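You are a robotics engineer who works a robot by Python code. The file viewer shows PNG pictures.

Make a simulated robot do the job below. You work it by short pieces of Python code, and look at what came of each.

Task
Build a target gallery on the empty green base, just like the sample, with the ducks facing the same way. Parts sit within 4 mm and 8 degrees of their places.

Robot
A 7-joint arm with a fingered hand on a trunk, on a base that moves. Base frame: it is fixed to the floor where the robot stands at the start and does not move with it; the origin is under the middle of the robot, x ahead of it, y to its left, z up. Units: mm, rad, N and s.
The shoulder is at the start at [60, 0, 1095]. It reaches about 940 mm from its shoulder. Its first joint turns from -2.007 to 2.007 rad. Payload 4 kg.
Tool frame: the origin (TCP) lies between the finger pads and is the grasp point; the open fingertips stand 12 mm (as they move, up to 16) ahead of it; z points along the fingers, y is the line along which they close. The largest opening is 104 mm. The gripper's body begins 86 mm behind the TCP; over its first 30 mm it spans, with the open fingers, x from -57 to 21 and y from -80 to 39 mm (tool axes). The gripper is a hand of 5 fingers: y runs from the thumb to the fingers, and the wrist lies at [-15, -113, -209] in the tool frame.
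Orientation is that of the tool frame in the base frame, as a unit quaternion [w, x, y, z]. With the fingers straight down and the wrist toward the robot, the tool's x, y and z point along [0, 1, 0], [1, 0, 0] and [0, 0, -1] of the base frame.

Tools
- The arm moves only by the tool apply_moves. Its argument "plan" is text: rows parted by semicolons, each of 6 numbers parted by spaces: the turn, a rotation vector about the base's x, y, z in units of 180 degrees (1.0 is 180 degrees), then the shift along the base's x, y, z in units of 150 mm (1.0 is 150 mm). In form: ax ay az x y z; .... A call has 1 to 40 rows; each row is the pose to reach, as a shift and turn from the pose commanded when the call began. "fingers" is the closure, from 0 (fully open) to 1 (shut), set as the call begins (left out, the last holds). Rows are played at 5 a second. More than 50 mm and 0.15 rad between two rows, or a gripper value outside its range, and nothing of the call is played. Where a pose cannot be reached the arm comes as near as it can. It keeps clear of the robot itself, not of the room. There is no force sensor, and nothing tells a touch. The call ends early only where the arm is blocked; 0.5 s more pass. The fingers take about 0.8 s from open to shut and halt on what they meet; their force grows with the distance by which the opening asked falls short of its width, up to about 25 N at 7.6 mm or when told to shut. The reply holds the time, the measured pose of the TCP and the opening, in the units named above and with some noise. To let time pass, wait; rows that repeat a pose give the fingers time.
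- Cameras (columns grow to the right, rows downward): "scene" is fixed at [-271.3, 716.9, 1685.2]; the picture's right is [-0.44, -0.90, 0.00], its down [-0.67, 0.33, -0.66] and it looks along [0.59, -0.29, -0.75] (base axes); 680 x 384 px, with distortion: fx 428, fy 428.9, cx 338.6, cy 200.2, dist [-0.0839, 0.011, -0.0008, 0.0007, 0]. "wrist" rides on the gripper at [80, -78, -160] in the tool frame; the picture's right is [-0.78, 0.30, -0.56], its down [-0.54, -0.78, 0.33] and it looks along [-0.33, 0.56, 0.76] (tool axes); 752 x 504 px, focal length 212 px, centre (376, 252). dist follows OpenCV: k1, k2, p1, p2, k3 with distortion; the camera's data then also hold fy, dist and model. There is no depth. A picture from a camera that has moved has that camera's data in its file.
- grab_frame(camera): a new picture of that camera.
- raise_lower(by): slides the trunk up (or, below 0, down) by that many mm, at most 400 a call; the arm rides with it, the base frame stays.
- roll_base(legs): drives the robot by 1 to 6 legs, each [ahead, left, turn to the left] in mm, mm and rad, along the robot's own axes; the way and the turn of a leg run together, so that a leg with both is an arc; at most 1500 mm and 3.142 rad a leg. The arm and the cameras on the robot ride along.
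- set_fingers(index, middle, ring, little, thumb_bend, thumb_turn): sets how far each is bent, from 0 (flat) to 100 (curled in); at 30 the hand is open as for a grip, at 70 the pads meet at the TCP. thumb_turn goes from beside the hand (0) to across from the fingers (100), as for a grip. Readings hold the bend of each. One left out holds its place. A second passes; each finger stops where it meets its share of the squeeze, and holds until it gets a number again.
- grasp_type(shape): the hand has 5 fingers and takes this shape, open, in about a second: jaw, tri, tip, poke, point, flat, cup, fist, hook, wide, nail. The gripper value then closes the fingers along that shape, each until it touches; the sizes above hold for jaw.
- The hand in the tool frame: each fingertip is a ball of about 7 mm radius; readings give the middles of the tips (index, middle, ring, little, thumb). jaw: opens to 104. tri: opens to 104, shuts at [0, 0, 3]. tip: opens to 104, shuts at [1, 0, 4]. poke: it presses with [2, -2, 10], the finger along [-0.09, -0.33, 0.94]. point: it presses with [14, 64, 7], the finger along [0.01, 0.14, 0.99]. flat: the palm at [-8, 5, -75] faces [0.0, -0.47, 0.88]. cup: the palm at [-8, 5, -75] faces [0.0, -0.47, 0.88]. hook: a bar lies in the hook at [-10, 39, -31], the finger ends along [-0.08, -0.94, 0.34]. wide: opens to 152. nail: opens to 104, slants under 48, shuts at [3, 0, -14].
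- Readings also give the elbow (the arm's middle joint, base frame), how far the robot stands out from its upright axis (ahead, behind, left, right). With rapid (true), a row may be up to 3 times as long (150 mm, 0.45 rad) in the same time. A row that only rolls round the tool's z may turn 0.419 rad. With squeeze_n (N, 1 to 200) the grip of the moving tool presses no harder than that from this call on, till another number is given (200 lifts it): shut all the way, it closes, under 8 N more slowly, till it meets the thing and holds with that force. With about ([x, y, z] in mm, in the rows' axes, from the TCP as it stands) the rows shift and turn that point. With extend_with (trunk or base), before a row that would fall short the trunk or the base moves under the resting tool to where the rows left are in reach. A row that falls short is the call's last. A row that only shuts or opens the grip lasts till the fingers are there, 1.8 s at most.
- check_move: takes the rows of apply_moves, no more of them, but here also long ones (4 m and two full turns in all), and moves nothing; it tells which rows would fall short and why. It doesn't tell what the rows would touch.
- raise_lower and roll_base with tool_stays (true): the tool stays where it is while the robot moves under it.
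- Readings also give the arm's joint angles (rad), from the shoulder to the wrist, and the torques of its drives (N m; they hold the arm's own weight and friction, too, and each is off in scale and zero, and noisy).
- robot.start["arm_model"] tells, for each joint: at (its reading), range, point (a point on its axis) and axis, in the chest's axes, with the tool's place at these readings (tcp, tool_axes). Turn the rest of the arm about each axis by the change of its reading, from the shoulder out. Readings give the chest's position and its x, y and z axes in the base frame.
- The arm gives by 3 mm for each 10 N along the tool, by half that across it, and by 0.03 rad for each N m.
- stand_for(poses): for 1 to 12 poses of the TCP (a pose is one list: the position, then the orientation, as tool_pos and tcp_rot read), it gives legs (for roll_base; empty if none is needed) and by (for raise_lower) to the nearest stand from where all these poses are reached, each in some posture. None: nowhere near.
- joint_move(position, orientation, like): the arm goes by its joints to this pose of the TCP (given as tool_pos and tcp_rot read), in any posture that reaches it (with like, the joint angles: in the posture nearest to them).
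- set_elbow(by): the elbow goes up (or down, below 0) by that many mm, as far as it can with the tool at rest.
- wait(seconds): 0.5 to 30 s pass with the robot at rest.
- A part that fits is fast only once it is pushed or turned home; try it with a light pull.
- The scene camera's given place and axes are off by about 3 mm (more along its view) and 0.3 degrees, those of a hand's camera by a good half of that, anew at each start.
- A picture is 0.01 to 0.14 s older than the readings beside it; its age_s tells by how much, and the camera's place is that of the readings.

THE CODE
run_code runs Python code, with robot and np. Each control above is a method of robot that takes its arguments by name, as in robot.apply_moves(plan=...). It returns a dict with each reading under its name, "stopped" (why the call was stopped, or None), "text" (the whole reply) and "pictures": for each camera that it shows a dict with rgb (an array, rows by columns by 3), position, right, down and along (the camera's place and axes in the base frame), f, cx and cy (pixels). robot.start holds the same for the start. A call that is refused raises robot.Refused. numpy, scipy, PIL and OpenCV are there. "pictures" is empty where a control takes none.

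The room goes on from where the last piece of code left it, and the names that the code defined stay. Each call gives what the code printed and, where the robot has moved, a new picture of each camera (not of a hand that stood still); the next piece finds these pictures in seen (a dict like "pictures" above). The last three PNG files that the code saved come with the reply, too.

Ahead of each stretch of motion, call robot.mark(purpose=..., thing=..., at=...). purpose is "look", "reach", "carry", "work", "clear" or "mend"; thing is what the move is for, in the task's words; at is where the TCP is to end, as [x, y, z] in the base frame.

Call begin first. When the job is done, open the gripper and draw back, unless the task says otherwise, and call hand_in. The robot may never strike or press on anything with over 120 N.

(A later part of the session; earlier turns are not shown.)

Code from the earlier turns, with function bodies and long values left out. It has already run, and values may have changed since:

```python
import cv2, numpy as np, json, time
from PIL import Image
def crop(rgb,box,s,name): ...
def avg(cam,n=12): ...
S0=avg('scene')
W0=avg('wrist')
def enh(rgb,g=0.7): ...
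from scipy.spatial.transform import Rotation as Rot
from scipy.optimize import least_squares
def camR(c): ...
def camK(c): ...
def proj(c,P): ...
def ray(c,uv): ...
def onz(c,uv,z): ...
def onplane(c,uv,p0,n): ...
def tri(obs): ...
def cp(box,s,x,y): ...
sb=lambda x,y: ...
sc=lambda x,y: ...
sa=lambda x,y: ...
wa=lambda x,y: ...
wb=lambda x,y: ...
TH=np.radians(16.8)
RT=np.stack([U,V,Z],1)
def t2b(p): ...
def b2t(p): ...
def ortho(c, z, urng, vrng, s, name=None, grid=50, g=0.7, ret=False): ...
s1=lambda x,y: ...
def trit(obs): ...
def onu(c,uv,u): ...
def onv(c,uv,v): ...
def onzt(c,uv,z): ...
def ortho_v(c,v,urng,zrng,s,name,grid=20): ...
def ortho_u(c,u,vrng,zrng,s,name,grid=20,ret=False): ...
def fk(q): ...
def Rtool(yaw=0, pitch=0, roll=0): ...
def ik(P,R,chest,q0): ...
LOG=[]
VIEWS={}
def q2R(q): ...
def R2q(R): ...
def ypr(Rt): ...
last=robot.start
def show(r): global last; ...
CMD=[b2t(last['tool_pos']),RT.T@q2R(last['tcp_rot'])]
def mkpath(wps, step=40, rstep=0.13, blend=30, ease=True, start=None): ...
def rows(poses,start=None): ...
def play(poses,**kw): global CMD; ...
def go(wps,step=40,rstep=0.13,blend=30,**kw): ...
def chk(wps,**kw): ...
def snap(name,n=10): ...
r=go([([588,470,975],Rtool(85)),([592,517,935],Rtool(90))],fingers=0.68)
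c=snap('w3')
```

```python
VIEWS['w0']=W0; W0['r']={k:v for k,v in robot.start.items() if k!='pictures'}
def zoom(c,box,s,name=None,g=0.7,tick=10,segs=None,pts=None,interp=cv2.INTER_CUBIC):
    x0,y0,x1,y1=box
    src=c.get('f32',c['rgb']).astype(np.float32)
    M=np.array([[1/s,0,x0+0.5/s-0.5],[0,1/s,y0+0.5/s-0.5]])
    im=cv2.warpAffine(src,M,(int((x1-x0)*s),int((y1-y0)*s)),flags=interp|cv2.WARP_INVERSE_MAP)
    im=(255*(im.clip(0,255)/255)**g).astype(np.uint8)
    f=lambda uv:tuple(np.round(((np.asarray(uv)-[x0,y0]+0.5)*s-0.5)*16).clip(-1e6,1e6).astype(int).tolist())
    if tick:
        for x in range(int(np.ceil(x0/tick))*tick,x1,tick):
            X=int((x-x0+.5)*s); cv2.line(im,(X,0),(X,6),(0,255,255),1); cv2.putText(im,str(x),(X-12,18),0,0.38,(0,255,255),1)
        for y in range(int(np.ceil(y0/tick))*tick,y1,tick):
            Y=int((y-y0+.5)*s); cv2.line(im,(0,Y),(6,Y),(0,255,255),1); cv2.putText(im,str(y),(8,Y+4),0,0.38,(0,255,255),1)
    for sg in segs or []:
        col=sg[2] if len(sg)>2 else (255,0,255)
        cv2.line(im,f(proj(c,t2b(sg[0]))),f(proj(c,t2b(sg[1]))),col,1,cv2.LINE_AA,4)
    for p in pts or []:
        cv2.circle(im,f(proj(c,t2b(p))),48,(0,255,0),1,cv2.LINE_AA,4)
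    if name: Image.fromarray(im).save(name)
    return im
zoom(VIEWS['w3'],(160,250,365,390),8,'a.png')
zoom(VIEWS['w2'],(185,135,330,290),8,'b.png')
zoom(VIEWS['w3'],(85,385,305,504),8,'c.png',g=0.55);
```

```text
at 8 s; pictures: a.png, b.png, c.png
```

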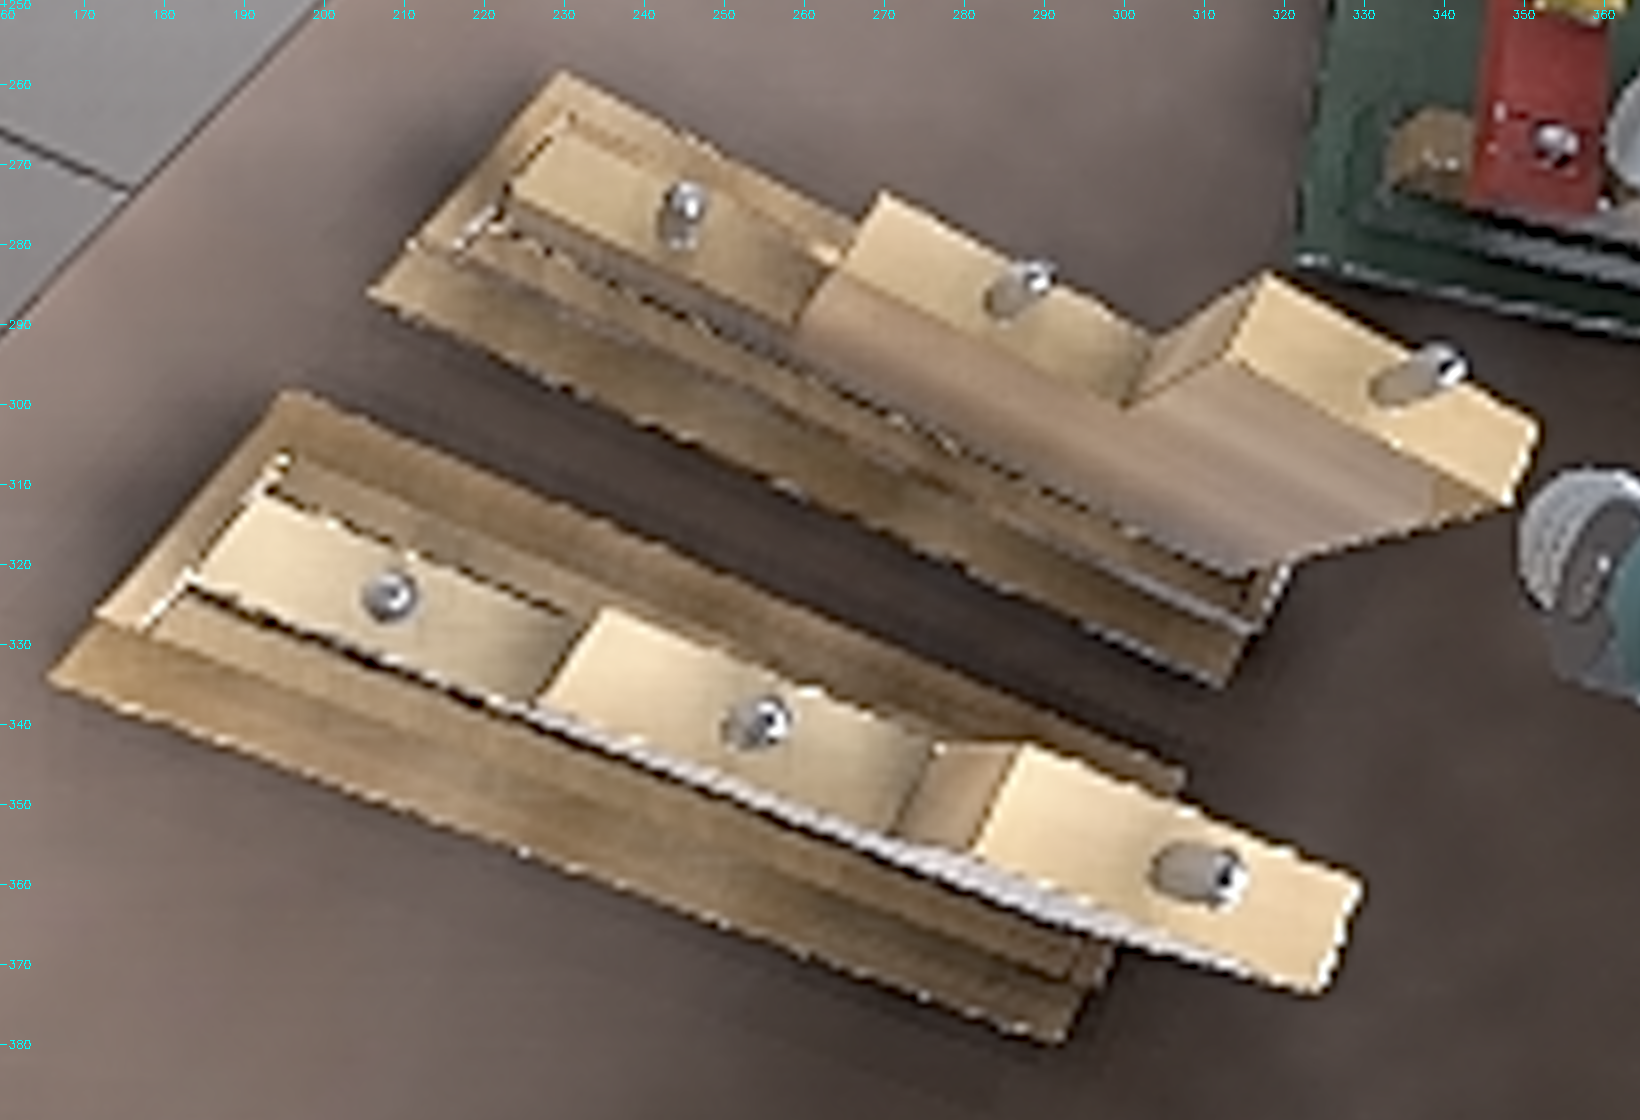

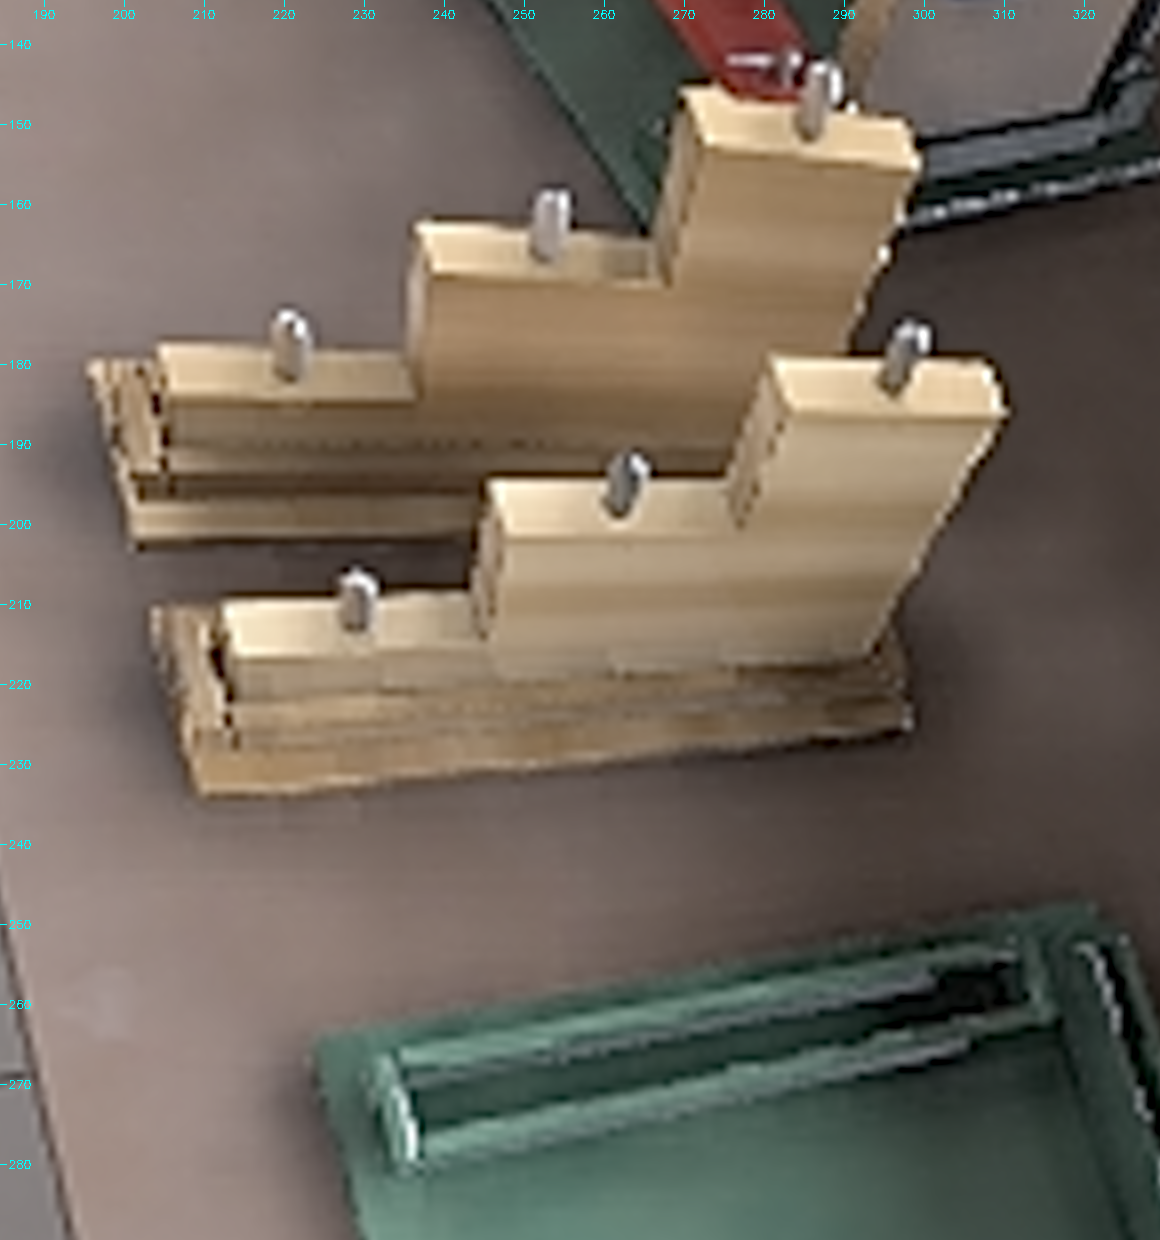

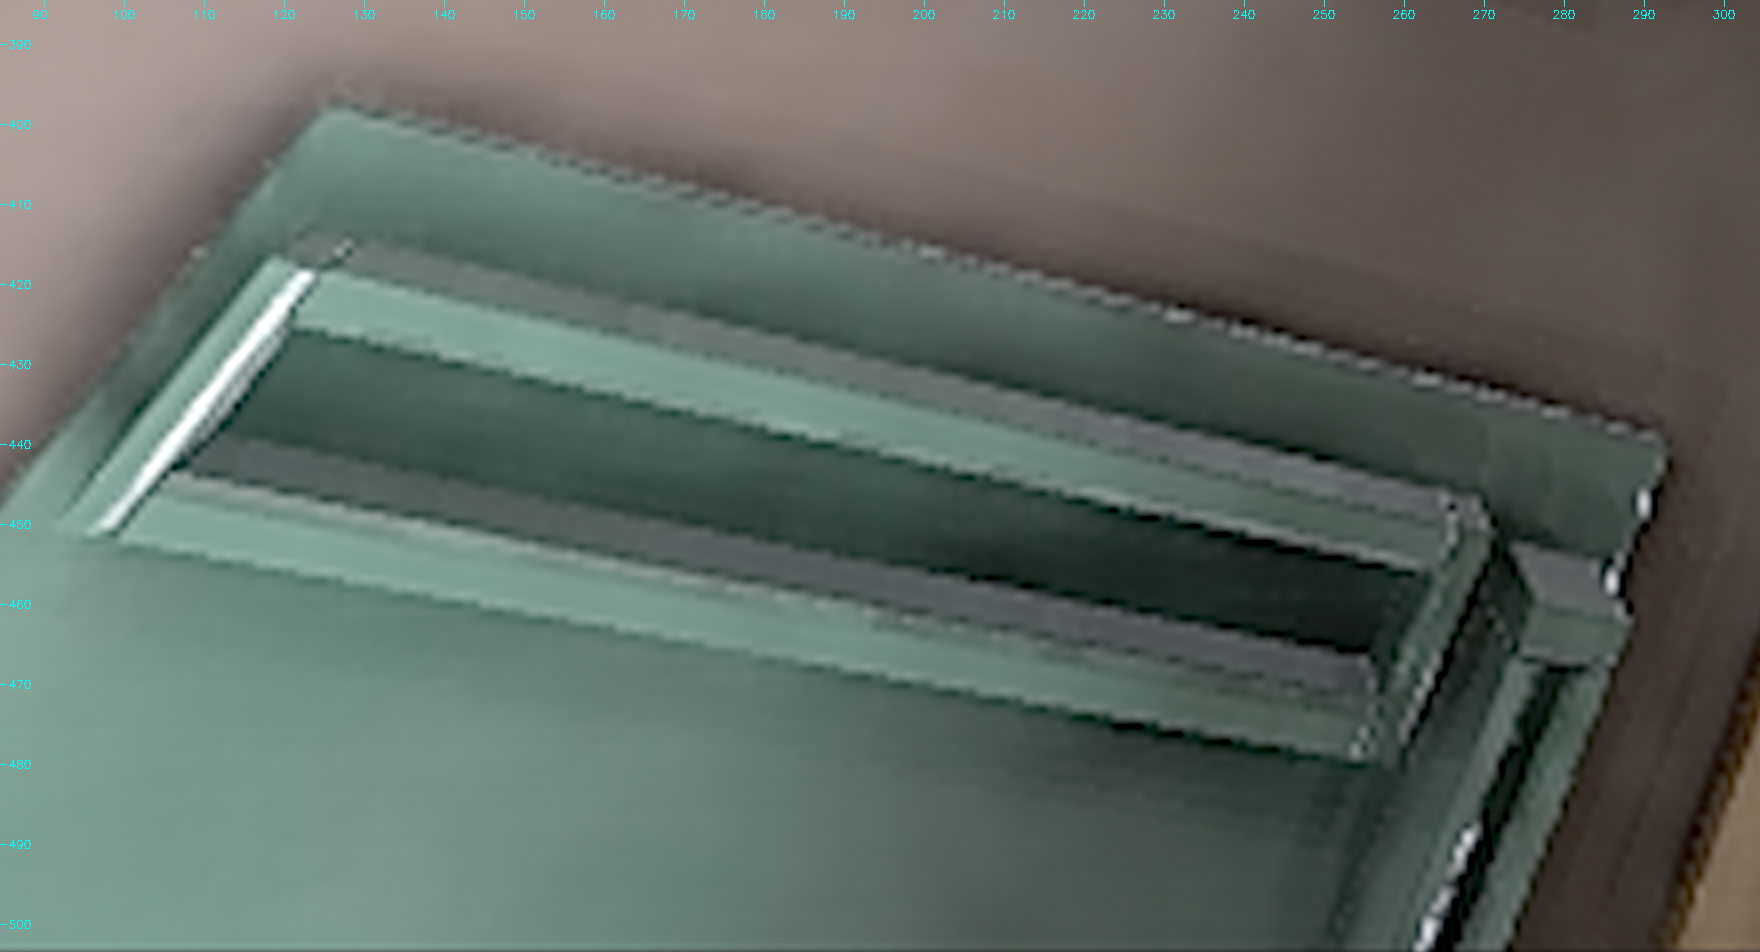

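```python
OBS={}
def addobs(view,box,s,d):
    for n,p in d.items(): OBS.setdefault(n,{})[view]=cp(box,s,*p)
addobs('w3',(160,250),8,dict(L1fl=(555,135),L1fr=(508,192),L2fl=(886,190),L2fr=(833,268),L3fl=(1270,272),L3fr=(1230,352),L3bl=(1541,425),L3br=(1511,507),L23r=(1126,408),L12r=(795,328),SLfl=(563,68),SLfr=(367,293),
 R1fl=(252,497),R1fr=(195,583),R2fl=(600,605),R2fr=(538,700),R3fl=(1022,741),R3fr=(975,852),R3bl=(1365,878),R3br=(1325,996),SRfl=(290,387),SRfr=(47,680),SRbr=(1060,1046)))
addobs('w2',(185,135),8,dict(L1fl=(158,343),L1fr=(168,398),L2fl=(413,221),L2fr=(426,268),L3fl=(682,86),L3fr=(700,140),L3bl=(908,118),L3br=(921,170),L23r=(670,288),L12r=(415,402),SLfl=(88,360),SLfr=(132,545),
 R1fl=(220,600),R1fr=(232,657),R2fl=(487,478),R2fr=(503,535),R3fl=(770,354),R3fr=(790,413),R3bl=(992,361),R3br=(1007,417),SRfl=(151,608),SRfr=(200,795),SRbr=(912,727),Bfl=(313,1040),Bbl=(1093,903)))
addobs('w3',(85,385),8,dict(Bfl=(332,98),Bbl=(1668,437)))
for n,o in OBS.items(): print(n,trit([(VIEWS[v],p) for v,p in o.items()]))
for v,c in VIEWS.items():
    R=q2R(c['r']['tcp_rot']); print(v,R.T@(c['position']-c['r']['tool_pos']),np.round(camR(c)@R,4).tolist())
zoom(VIEWS['w1'],(0,130,190,270),9,'a.png',g=0.55)
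zoom(VIEWS['w1'],(190,180,400,370),7,'b.png',g=0.55)
zoom(VIEWS['w2'],(255,340,465,504),8,'c.png',g=0.55);
```

```text
L1fl (array([467.34, 517.38, 797.02]), [0.16, 0.15])
L1fr (array([466.87, 508.13, 791.75]), [0.4, 0.37])
L2fl (array([510.74, 521.11, 836.5 ]), [0.31, 0.27])
L2fr (array([510.43, 507.51, 839.6 ]), [0.02, 0.02])
L3fl (array([554.73, 520.67, 883.77]), [0.28, 0.21])
L3fr (array([555.35, 509.39, 882.35]), [0.12, 0.09])
L3bl (array([599.11, 520.25, 883.69]), [0.52, 0.36])
L3br (array([599.84, 508.99, 881.44]), [0.1, 0.07])
L23r (array([556.04, 509.21, 836.17]), [0.69, 0.54])
L12r (array([511.01, 509.2 , 790.33]), [0.12, 0.1])
SLfl (array([456.75, 536.66, 762.17]), [0.22, 0.23])
SLfr (array([456.42, 492.13, 760.94]), [0.57, 0.53])
R1fl (array([467.1 , 458.83, 796.46]), [0.24, 0.19])
R1fr (array([467.45, 447.87, 792.73]), [0.22, 0.18])
R2fl (array([510.49, 459.59, 840.11]), [0.33, 0.24])
R2fr (array([510.86, 448.21, 838.04]), [0.44, 0.31])
R3fl (array([554.96, 459.98, 883.55]), [0.53, 0.34])
R3fr (array([556.44, 448.77, 880.81]), [0.41, 0.25])
R3bl (array([599.89, 460.9 , 882.85]), [0.87, 0.52])
R3br (array([600.49, 448.36, 881.53]), [0.21, 0.12])
SRfl (array([457.04, 475.71, 763.2 ]), [0.54, 0.48])
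SRfr (array([457.74, 431.66, 764.  ]), [0.56, 0.44])
SRbr (array([608.96, 431.96, 762.63]), [0.15, 0.1])
Bfl (array([466.51, 375.33, 763.15]), [0.45, 0.66])
Bbl (array([642.63, 375.95, 761.58]), [0.3, 0.52])
w1 [  80.15  -77.73 -160.5 ] [[-0.7761, 0.2972, -0.5562], [-0.5354, -0.7765, 0.3322], [-0.3332, 0.5556, 0.7618]]
w2 [  79.27  -78.38 -158.82] [[-0.7755, 0.2946, -0.5584], [-0.5345, -0.777, 0.3325], [-0.3359, 0.5564, 0.76]]
w3 [  80.61  -77.68 -160.86] [[-0.776, 0.2961, -0.5569], [-0.5345, -0.7776, 0.3313], [-0.3349, 0.5547, 0.7617]]
w0 [  79.1  -77.3 -160.1] [[-0.7756, 0.2975, -0.5567], [-0.5357, -0.7766, 0.3314], [-0.3338, 0.5553, 0.7617]]
at 8 s; pictures: a.png, b.png, c.png
```

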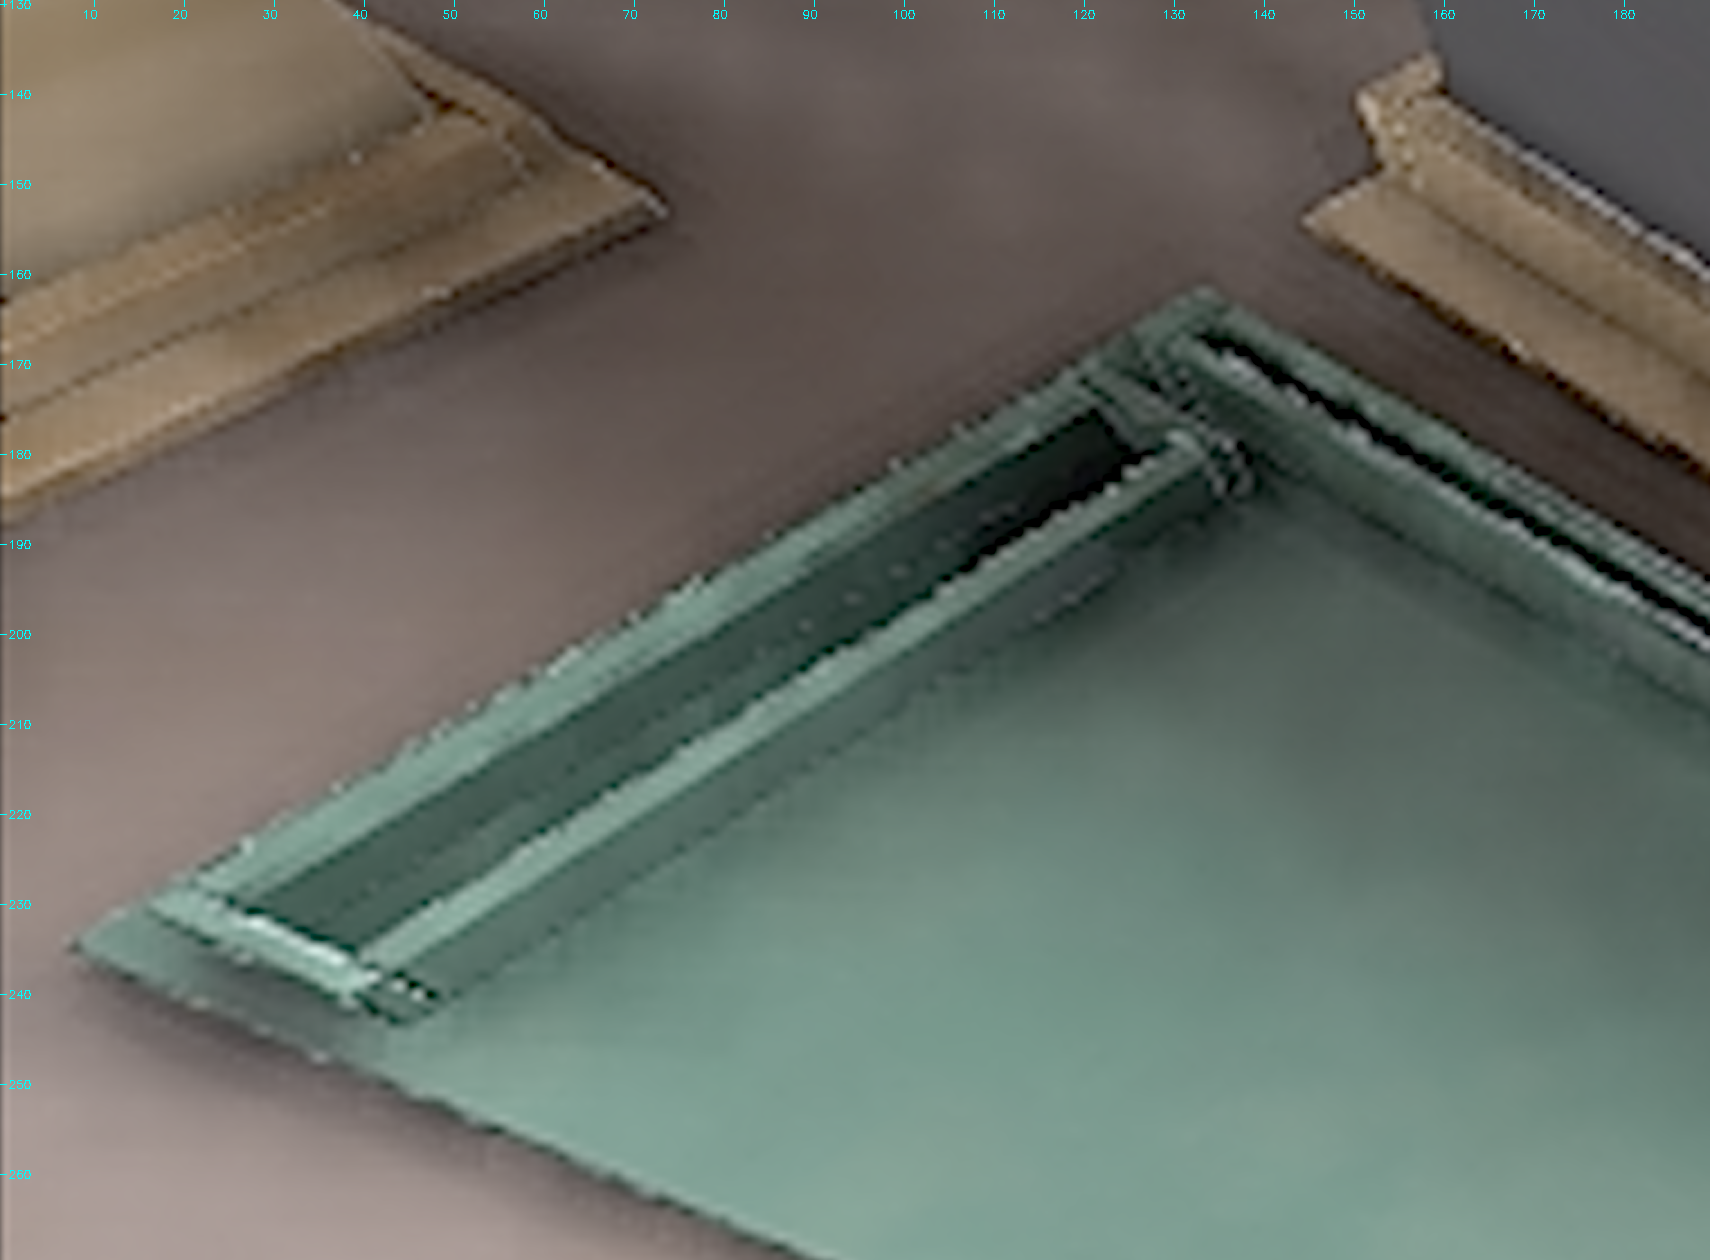

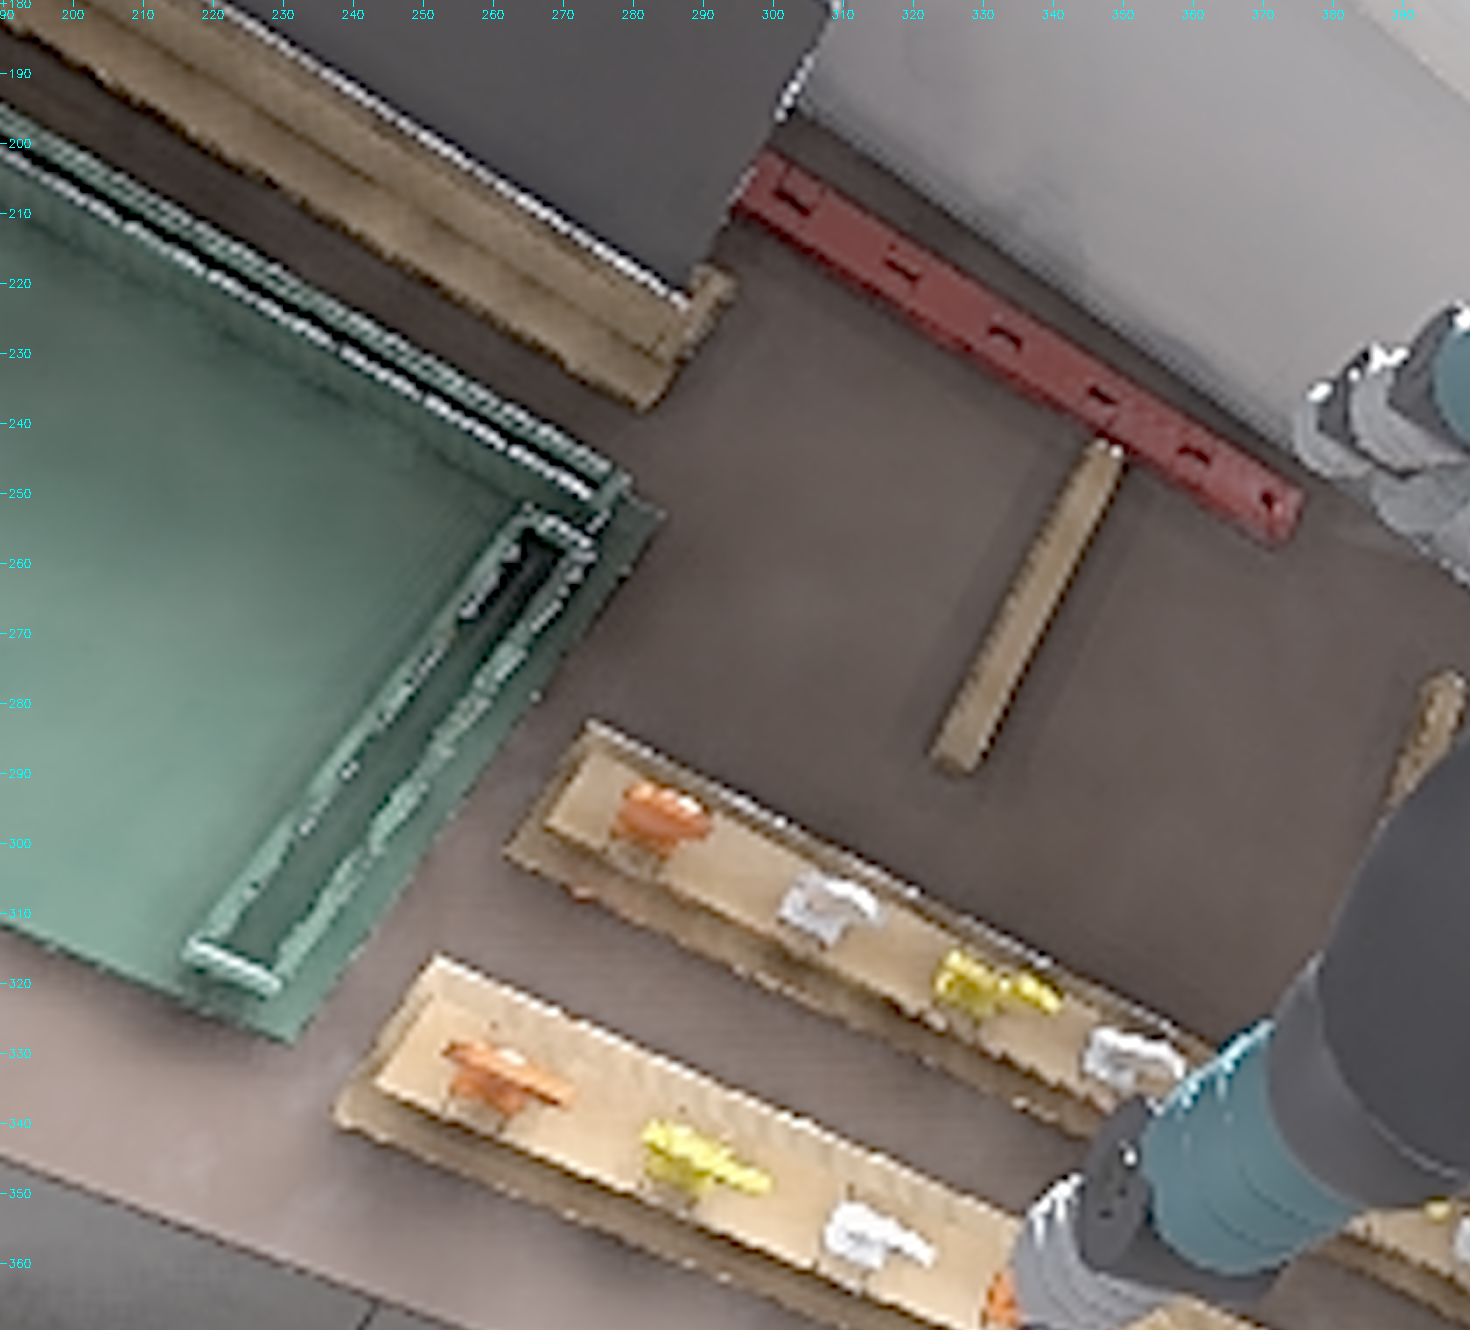

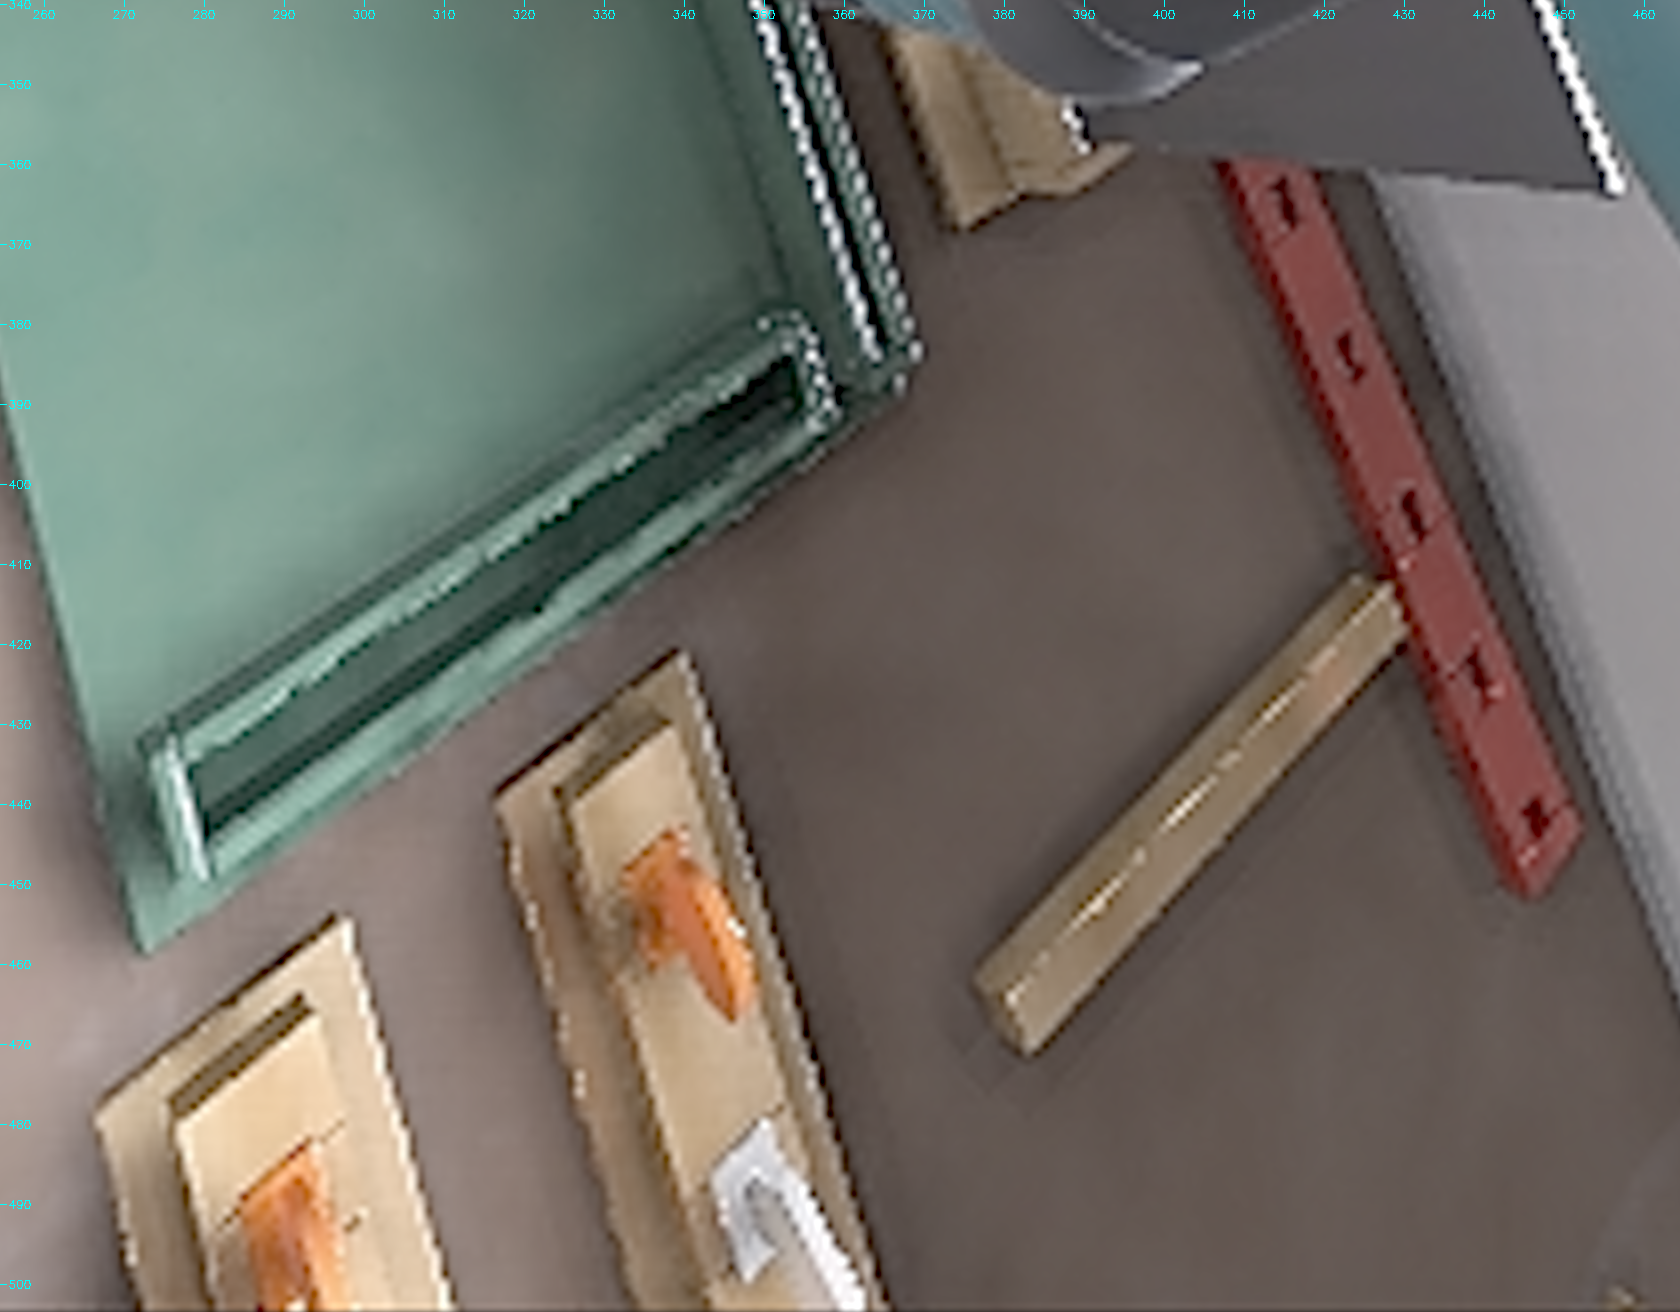

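```python
addobs('w1',(0,130),9,dict(Bfl=(68,946),SRbr=(668,208),PSfl=(1302,221)))
addobs('w1',(190,180),7,dict(Bfr=(292,1047),Bbr=(666,514),PSfr=(645,410),KFbl=(593,718),KFfl=(503,852),KNbl=(437,953),KNfl=(332,1118),H2r=(1269,499)))
addobs('w2',(255,340),8,dict(Bfr=(143,955),PSfr=(958,233),KFbl=(683,648),KFfl=(494,798),KNbl=(343,912),KNfl=(95,1120),H2r=(1535,818)))
addobs('w0',(0,60),6,dict(Bfr=(380,1055),Bbr=(780,552),PSfr=(730,447),KFfl=(640,876),KNfl=(455,1117)))
addobs('w0',(170,110),6,dict(H2r=(573,253)))
for n,o in OBS.items():
    if len(o)>1 and n[0] in 'BPKHS': print(n,trit([(VIEWS[v],p) for v,p in o.items()]))
ims=[ortho(c,0,(-100,900),(-1200,1800),0.3,grid=200,ret=True) for c in (VIEWS['w0'],VIEWS['w1'],VIEWS['w2'],VIEWS['w3'],S0)]
Image.fromarray(np.vstack([np.hstack(ims[:2]),np.hstack(ims[2:4]),np.hstack([ims[4],ims[4]*0])])).save('a.png')
```

```text
SLfl (array([456.75, 536.66, 762.17]), [0.22, 0.23])
SLfr (array([456.42, 492.13, 760.94]), [0.57, 0.53])
SRfl (array([457.04, 475.71, 763.2 ]), [0.54, 0.48])
SRfr (array([457.74, 431.66, 764.  ]), [0.56, 0.44])
SRbr (array([610.17, 432.1 , 761.32]), [0.76, 0.32, 1.17])
Bfl (array([467.47, 375.38, 765.45]), [0.67, 1.46, 1.7])
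Bbl (array([642.63, 375.95, 761.58]), [0.3, 0.52])
Bfr (array([469.12,  76.27, 762.5 ]), [0.59, 0.85, 0.56])
Bbr (array([646.43,  77.41, 761.67]), [0.47, 0.61])
PSfr (array([673.42, 100.26, 762.47]), [0.57, 0.82, 0.35])
KFbl (array([576.71,  60.57, 763.61]), [0.9, 1.17])
KFfl (array([532.6 ,  59.64, 761.16]), [0.96, 1.24, 0.46])
KNbl (array([501.81,  60.34, 763.  ]), [0.91, 1.26])
KNfl (array([457.56,  58.69, 763.19]), [0.77, 1.47, 0.49])
H2r (array([ 782.1 , -113.66,  768.19]), [0.96, 0.91, 0.44])
at 8 s; pictures: a.png
```

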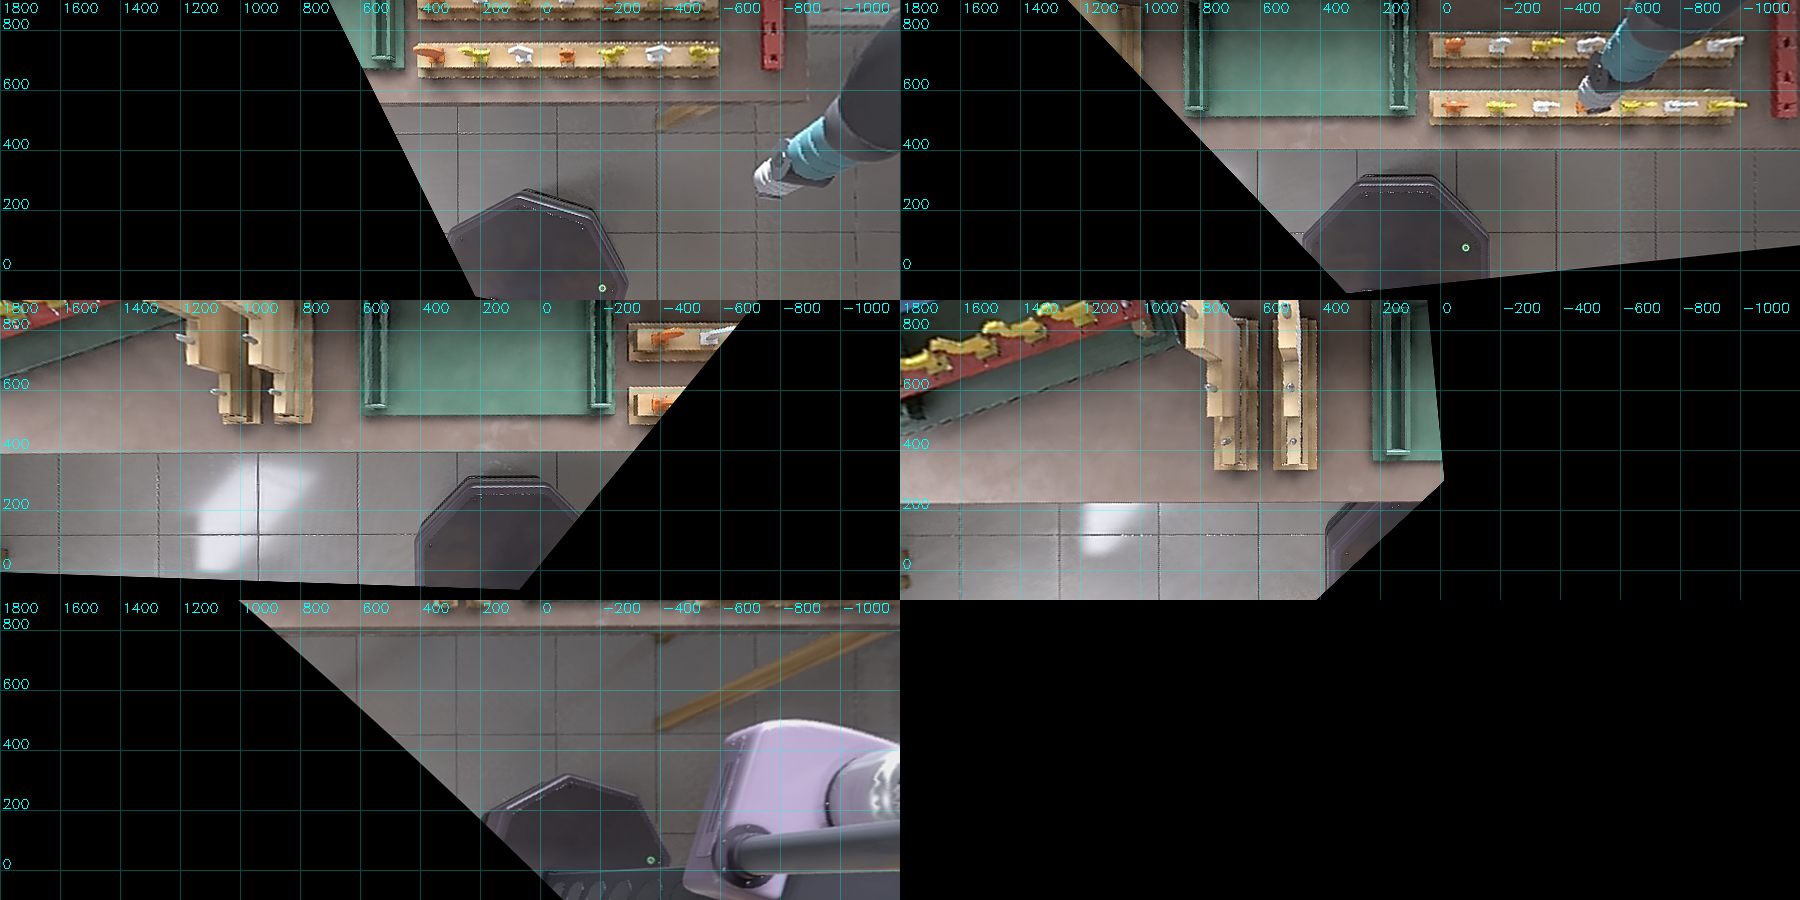

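```python
from scipy.ndimage import map_coordinates, gaussian_filter1d
HANDMASK=np.zeros((504,752),np.uint8)
cv2.fillPoly(HANDMASK,[np.array([(752,315),(660,312),(600,292),(555,295),(500,240),(445,208),(415,210),(372,228),(356,262),(362,285),(375,300),(345,310),(328,355),(335,378),(380,362),(442,338),(470,385),(490,410),(500,460),(540,504),(752,504)],np.int32)],1)
def measure(c,A,B,kind='edge',search=2.5,chunk=9,mask=HANDMASK,minstr=4,occ=None,trim=1.5,pol=0):
    A=np.asarray(A,float);B=np.asarray(B,float); R=camR(c)
    ts=np.linspace(0,1,400); P=t2b(A+ts[:,None]*(B-A)); z=(P-c['position'])@R[2]; uv=proj(c,P); H,W=c['rgb'].shape[:2]
    ok=(z>30)&(uv[:,0]>4)&(uv[:,0]<W-5)&(uv[:,1]>4)&(uv[:,1]<H-5)
    if ok.sum()<2: return []
    ts=ts[ok];uv=uv[ok]; s=np.r_[0,np.cumsum(np.linalg.norm(np.diff(uv,axis=0),axis=1))]; L=s[-1]-2*trim
    if L<2: return []
    n=max(1,int(round(L/chunk))); out=[]; img=c.get('f32',c['rgb']).astype(np.float32); offs=np.arange(-search-2,search+2.01,0.25)
    for k in range(n):
        ss=trim+L*(k+np.linspace(0.03,0.97,12))/n; p=np.stack([np.interp(ss,s,uv[:,0]),np.interp(ss,s,uv[:,1])],1); tm=np.interp(ss,s,ts)
        if mask is not None and mask.shape==(H,W) and mask[p[:,1].astype(int),p[:,0].astype(int)].any(): continue
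        if occ is not None and any(occ(c,A+t*(B-A)) for t in tm[[0,5,11]]): continue
        d=p[-1]-p[0]; d/=np.linalg.norm(d); nn=np.array([-d[1],d[0]])
        g=p[:,None,:]+offs[None,:,None]*nn
        pr=np.stack([map_coordinates(img[...,j],[g[...,1],g[...,0]],order=1,mode='nearest').mean(0) for j in range(3)],1)
        if kind=='ridge': sc_=gaussian_filter1d(pr.mean(1),3,order=2)*16*2
        else:
            gr=gaussian_filter1d(pr,2,axis=0,order=1)*4
            if kind=='edge': sc_=np.linalg.norm(gr,axis=1)/1.7
            elif kind=='chroma':
                ch=np.log(pr+12); ch=ch-ch.mean(1,keepdims=True); sc_=np.linalg.norm(gaussian_filter1d(ch,2,axis=0,order=1),axis=1)*4*100
            else: sc_=np.abs(gr@np.asarray(kind,float)) if pol==0 else pol*(gr@np.asarray(kind,float))
        m=np.abs(offs)<=search; i=np.argmax(np.where(m,sc_,-1e9))
        if sc_[i]<minstr or not(sc_[i]>=sc_[i-1] and sc_[i]>=sc_[i+1]): continue
        o=offs[i]+0.25*0.5*(sc_[i-1]-sc_[i+1])/(sc_[i-1]-2*sc_[i]+sc_[i+1]-1e-9)
        out.append((tm.mean(),p.mean(0)+o*nn,nn,o))
    return out
def boxocc(boxes):
    def f(c,P):
        o=b2t(c['position']); d=P-o; L=np.linalg.norm(d)
        for lo,hi in boxes:
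            t1=(np.array(lo)-o)/(d+1e-9);t2=(np.array(hi)-o)/(d+1e-9); a=np.minimum(t1,t2).max(); b=np.maximum(t1,t2).min()
            if a<b and b>0 and a*L<L-2.5 and (min(b,1)-a)*L>1.5: return True
        return False
    return f
def adjcam(c,m,pv=np.zeros(6)):
    # m: mount correction in camera axes (3 shift,3 turn deg, df), pv: per view in base axes
    R=camR(c); q=dict(c); q['position']=c['position']+R.T@m[:3]+pv[:3]
    Rn=Rot.from_rotvec(np.radians(pv[3:])).as_matrix()@R.T@Rot.from_rotvec(np.radians(m[3:6])).as_matrix()
    q['right'],q['down'],q['along']=Rn.T; q['f']=c['f']+m[6]; q['cx']=c['cx']+m[7]; q['cy']=c['cy']+m[8]
    if 'fy' in c: q['fy']=c['fy']+m[6]
    return q
def rz(P,c0,deg):
    a=np.radians(deg); P=np.asarray(P,float); return np.array([c0[0]+np.cos(a)*P[0]-np.sin(a)*P[1],c0[1]+np.sin(a)*P[0]+np.cos(a)*P[1],P[2]+(c0[2] if len(c0)>2 else 0)])
def side_segs(t,step,rise):
    # local: origin at the middle of the top of step 3 back edge... x along u (0=back), y across, z 0=top
    S=[]
    for k in range(3):
        x1=-step*k;x0=x1-step;z=-rise*k
        for y in (t/2,-t/2): S.append(([x0,y,z],[x1,y,z]))
        S.append(([x0,-t/2,z],[x0,t/2,z]))
        if k<2:
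            for y in (t/2,-t/2): S.append(([x0,y,z],[x0,y,z-rise]))
    S.append(([0,-t/2,0],[0,t/2,0])); S.append(([0,-t/2,0],[0,-t/2,-100]))
    return S
PAR=dict(fu=125,fv=-55,fp=332,fy=0,tu=425,tz=758,ty=0,tb=815,bu=556.5,bv=226,bz=762,by=0,bL=150,bW=89,Lu=599.5,Lv=514.7,Lz=882.5,Ly=0,Ru=600,Rv=454.3,Rz=882.5,Ry=0,st=12,ss=44.5,sr=45,Lr=0,Rr=0)
def model1(p):
    S=[]
    for i in range(-3,2): S.append((rz([p['fu']+i*p['fp'],-1500,0],[0,0],p['fy']),rz([p['fu']+i*p['fp'],1700,0],[0,0],p['fy']),'ridge'))
    for j in range(-3,6): S.append((rz([-900,p['fv']+j*p['fp'],0],[0,0],p['fy']),rz([600,p['fv']+j*p['fp'],0],[0,0],p['fy']),'ridge'))
    S.append((rz([0,-650,p['tz']],[p['tu'],225],p['ty']),rz([0,680,p['tz']],[p['tu'],225],p['ty']),'edge'))
    c0=[p['bu'],p['bv'],p['bz']];W=p['bW'];L=p['bL']
    for a,b in [((-W,-L),(-W,L)),((-W,L),(W,L)),((-W,-L),(W,-L))]: S.append((rz([*a,0],c0,p['by']),rz([*b,0],c0,p['by']),'chroma'))
    for s in 'LR':
        Rx=Rot.from_euler('x',p[s+'r'],degrees=True).as_matrix()
        for a,b in side_segs(p['st'],p['ss'],p['sr']): S.append((rz(Rx@a,[p[s+'u'],p[s+'v'],p[s+'z']],p[s+'y']),rz(Rx@b,[p[s+'u'],p[s+'v'],p[s+'z']],p[s+'y']),'edge'))
    return S
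def sideboxes(u,v,z): return [([u-44.5*(k+1)+.5,v-5.5,760],[u-.5,v+5.5,z-45*k-.5]) for k in range(3)]
def occ_for(v):
    rb=([-280,-280,0],[280,280,330]) if v=='w0' else ([-210,-150,0],[350,410,330])
    return boxocc([([426,-445,720],[817,935,757.5]),rb,([700,108,760],[712,372,945]),([478,345,760],[640,371,774]),([478,82,760],[640,108,774])]+sideboxes(599.5,514.7,882.5)+sideboxes(600,454.3,882.5))
def bundle(views,model,par,free,m0,iters=3,sp=0.7,sr=0.08,pts=None,search=(3,2,1.5),fixm=False,verbose=True):
    par=dict(par); m=np.array(m0,float); pv={v:np.zeros(6) for v in views}; names=list(views)
    P3={n:trit([(adjcam(views[v],m),q) for v,q in o.items() if v in views])[0] for n,o in (pts or {}).items() if sum(v in views for v in o)>1}; pn=list(P3)
    for it in range(iters):
        S=model(par); M={}
        for v in names:
            c=adjcam(views[v],m,pv[v]); oc=occ_for(v); L=[]
            for i,s in enumerate(S):
                L+=[(i,)+x for x in measure(c,s[0],s[1],s[2],search=search[min(it,len(search)-1)],occ=oc,chunk=18 if s[2]=='ridge' else 9)]
            M[v]=(np.array([l[0] for l in L]),np.array([l[1] for l in L]),np.array([l[2] for l in L]),np.array([l[3] for l in L]))
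        def unpack(x):
            p=dict(par); p.update(zip(free,x[:len(free)])); k=len(free); mm=x[k:k+9]; k+=9
            pp={v:x[k+6*i:k+6*i+6] for i,v in enumerate(names)}; k+=6*len(names); return p,mm,pp,x[k:].reshape(-1,3)
        def f(x,parts=False):
            p,mm,pp,X=unpack(x); S=model(p); A=np.array([s[0] for s in S]);B=np.array([s[1] for s in S]); res=[]
            for v in names:
                c=adjcam(views[v],mm,pp[v]); i,t,q,n=M[v]
                e=((proj(c,t2b(A[i]+t[:,None]*(B[i]-A[i])))-q)*n).sum(1)/0.35
                res.append(np.sign(e)*np.sqrt(2*np.log1p(e*e/2)))
                ii=[k for k,nm in enumerate(pn) if v in pts[nm]]
                if ii: res.append(((proj(c,t2b(X[ii]))-np.array([pts[pn[k]][v] for k in ii]))/0.45).ravel())
            if parts: return res
            res+=[np.r_[pp[v][:3]/sp,pp[v][3:]/sr] for v in names]
            res.append((mm-m0)/1e-3 if fixm else np.r_[mm[:3]/1.5,mm[3:6]/0.2,mm[6]/0.2,(mm[7:]+0.25)/0.3])
            return np.concatenate(res)
        x0=np.r_[[par[k] for k in free],m,np.concatenate([pv[v] for v in names]),np.ravel([P3[n] for n in pn])]
        s=least_squares(f,x0,x_scale='jac',max_nfev=25); par,m,pv,X=unpack(s.x); P3=dict(zip(pn,X))
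    if verbose:
        print('m',np.round(m,2),'cost',s.cost); print({k:round(float(par[k]),2) for k in free})
        for v in names: print(v,pv[v],len(M[v][0]))
        print([round(float(np.sqrt(np.mean(r**2))),2) for r in f(s.x,True)])
    return par,m,pv,P3,M
t0=time.time()
par,MC,PV,P3,M=bundle(VIEWS,model1,PAR,[k for k in PAR if k!='tb'],np.zeros(9),pts=OBS); print(time.time()-t0)
for n in P3:
    if n[0] in 'BPKHS': print(n,P3[n])
for v,c in VIEWS.items(): print(v,'cam minus tool-derived',c['position']-(c['r']['tool_pos']+q2R(c['r']['tcp_rot'])@[79.8,-77.8,-160.1]))
zoom(adjcam(VIEWS['w3'],MC,PV['w3']),(80,240,380,504),5,'a.png',segs=[s[:2] for s in model1(par)[14:]]);
```

```text
m [ 0.1   0.37 -0.59  0.06  0.03 -0.01 -0.17 -0.21 -0.45] cost 137.17504026188683
{'fu': 122.14, 'fv': -58.9, 'fp': 331.9, 'fy': 0.17, 'tu': 424.75, 'tz': 759.39, 'ty': 0.21, 'bu': 4836.19, 'bv': 245.2, 'bz': 763.92, 'by': 0.26, 'bL': 149.9, 'bW': 4369.54, 'Lu': 599.13, 'Lv': 513.35, 'Lz': 884.33, 'Ly': 0.13, 'Ru': 599.18, 'Rv': 453.21, 'Rz': 884.96, 'Ry': 0.34, 'st': 12.25, 'ss': 43.8, 'sr': 45.19, 'Lr': 0.23, 'Rr': 0.19}
w1 [-0.45 -1.22 -0.52 -0.01  0.04  0.04] 123
w2 [-0.46  0.85  0.46 -0.04 -0.06 -0.03] 213
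w3 [ 0.45 -0.21 -0.08  0.03  0.03 -0.01] 241
w0 [ 0.46  0.58  0.23  0.04 -0.02 -0.  ] 122
[0.33, 0.48, 0.6, 0.48, 0.73, 0.36, 0.36, 0.46]
29.186200380325317
SLfl [457.25 536.   762.75]
SLfr [456.91 491.39 761.77]
SRfl [457.53 475.   764.02]
SRfr [458.2  431.03 764.78]
SRbr [610.09 431.24 760.89]
Bfl [467.01 374.84 764.14]
Bbl [643.01 375.33 762.18]
Bfr [468.45  75.54 764.28]
Bbr [642.29  75.44 767.89]
PSfr [671.78  99.41 765.2 ]
KFbl [576.23  58.78 762.55]
KFfl [531.51  58.8  763.43]
KNbl [501.14  58.42 761.35]
KNfl [456.79  57.92 765.15]
H2r [ 779.77 -113.87  771.05]
w1 cam minus tool-derived [-0.04  0.35  0.4 ]
w2 cam minus tool-derived [ 0.19 -0.76 -1.28]
w3 cam minus tool-derived [-0.81 -0.11  0.76]
w0 cam minus tool-derived [ 0.5 -0.7  0. ]
at 8 s; pictures: a.png
```

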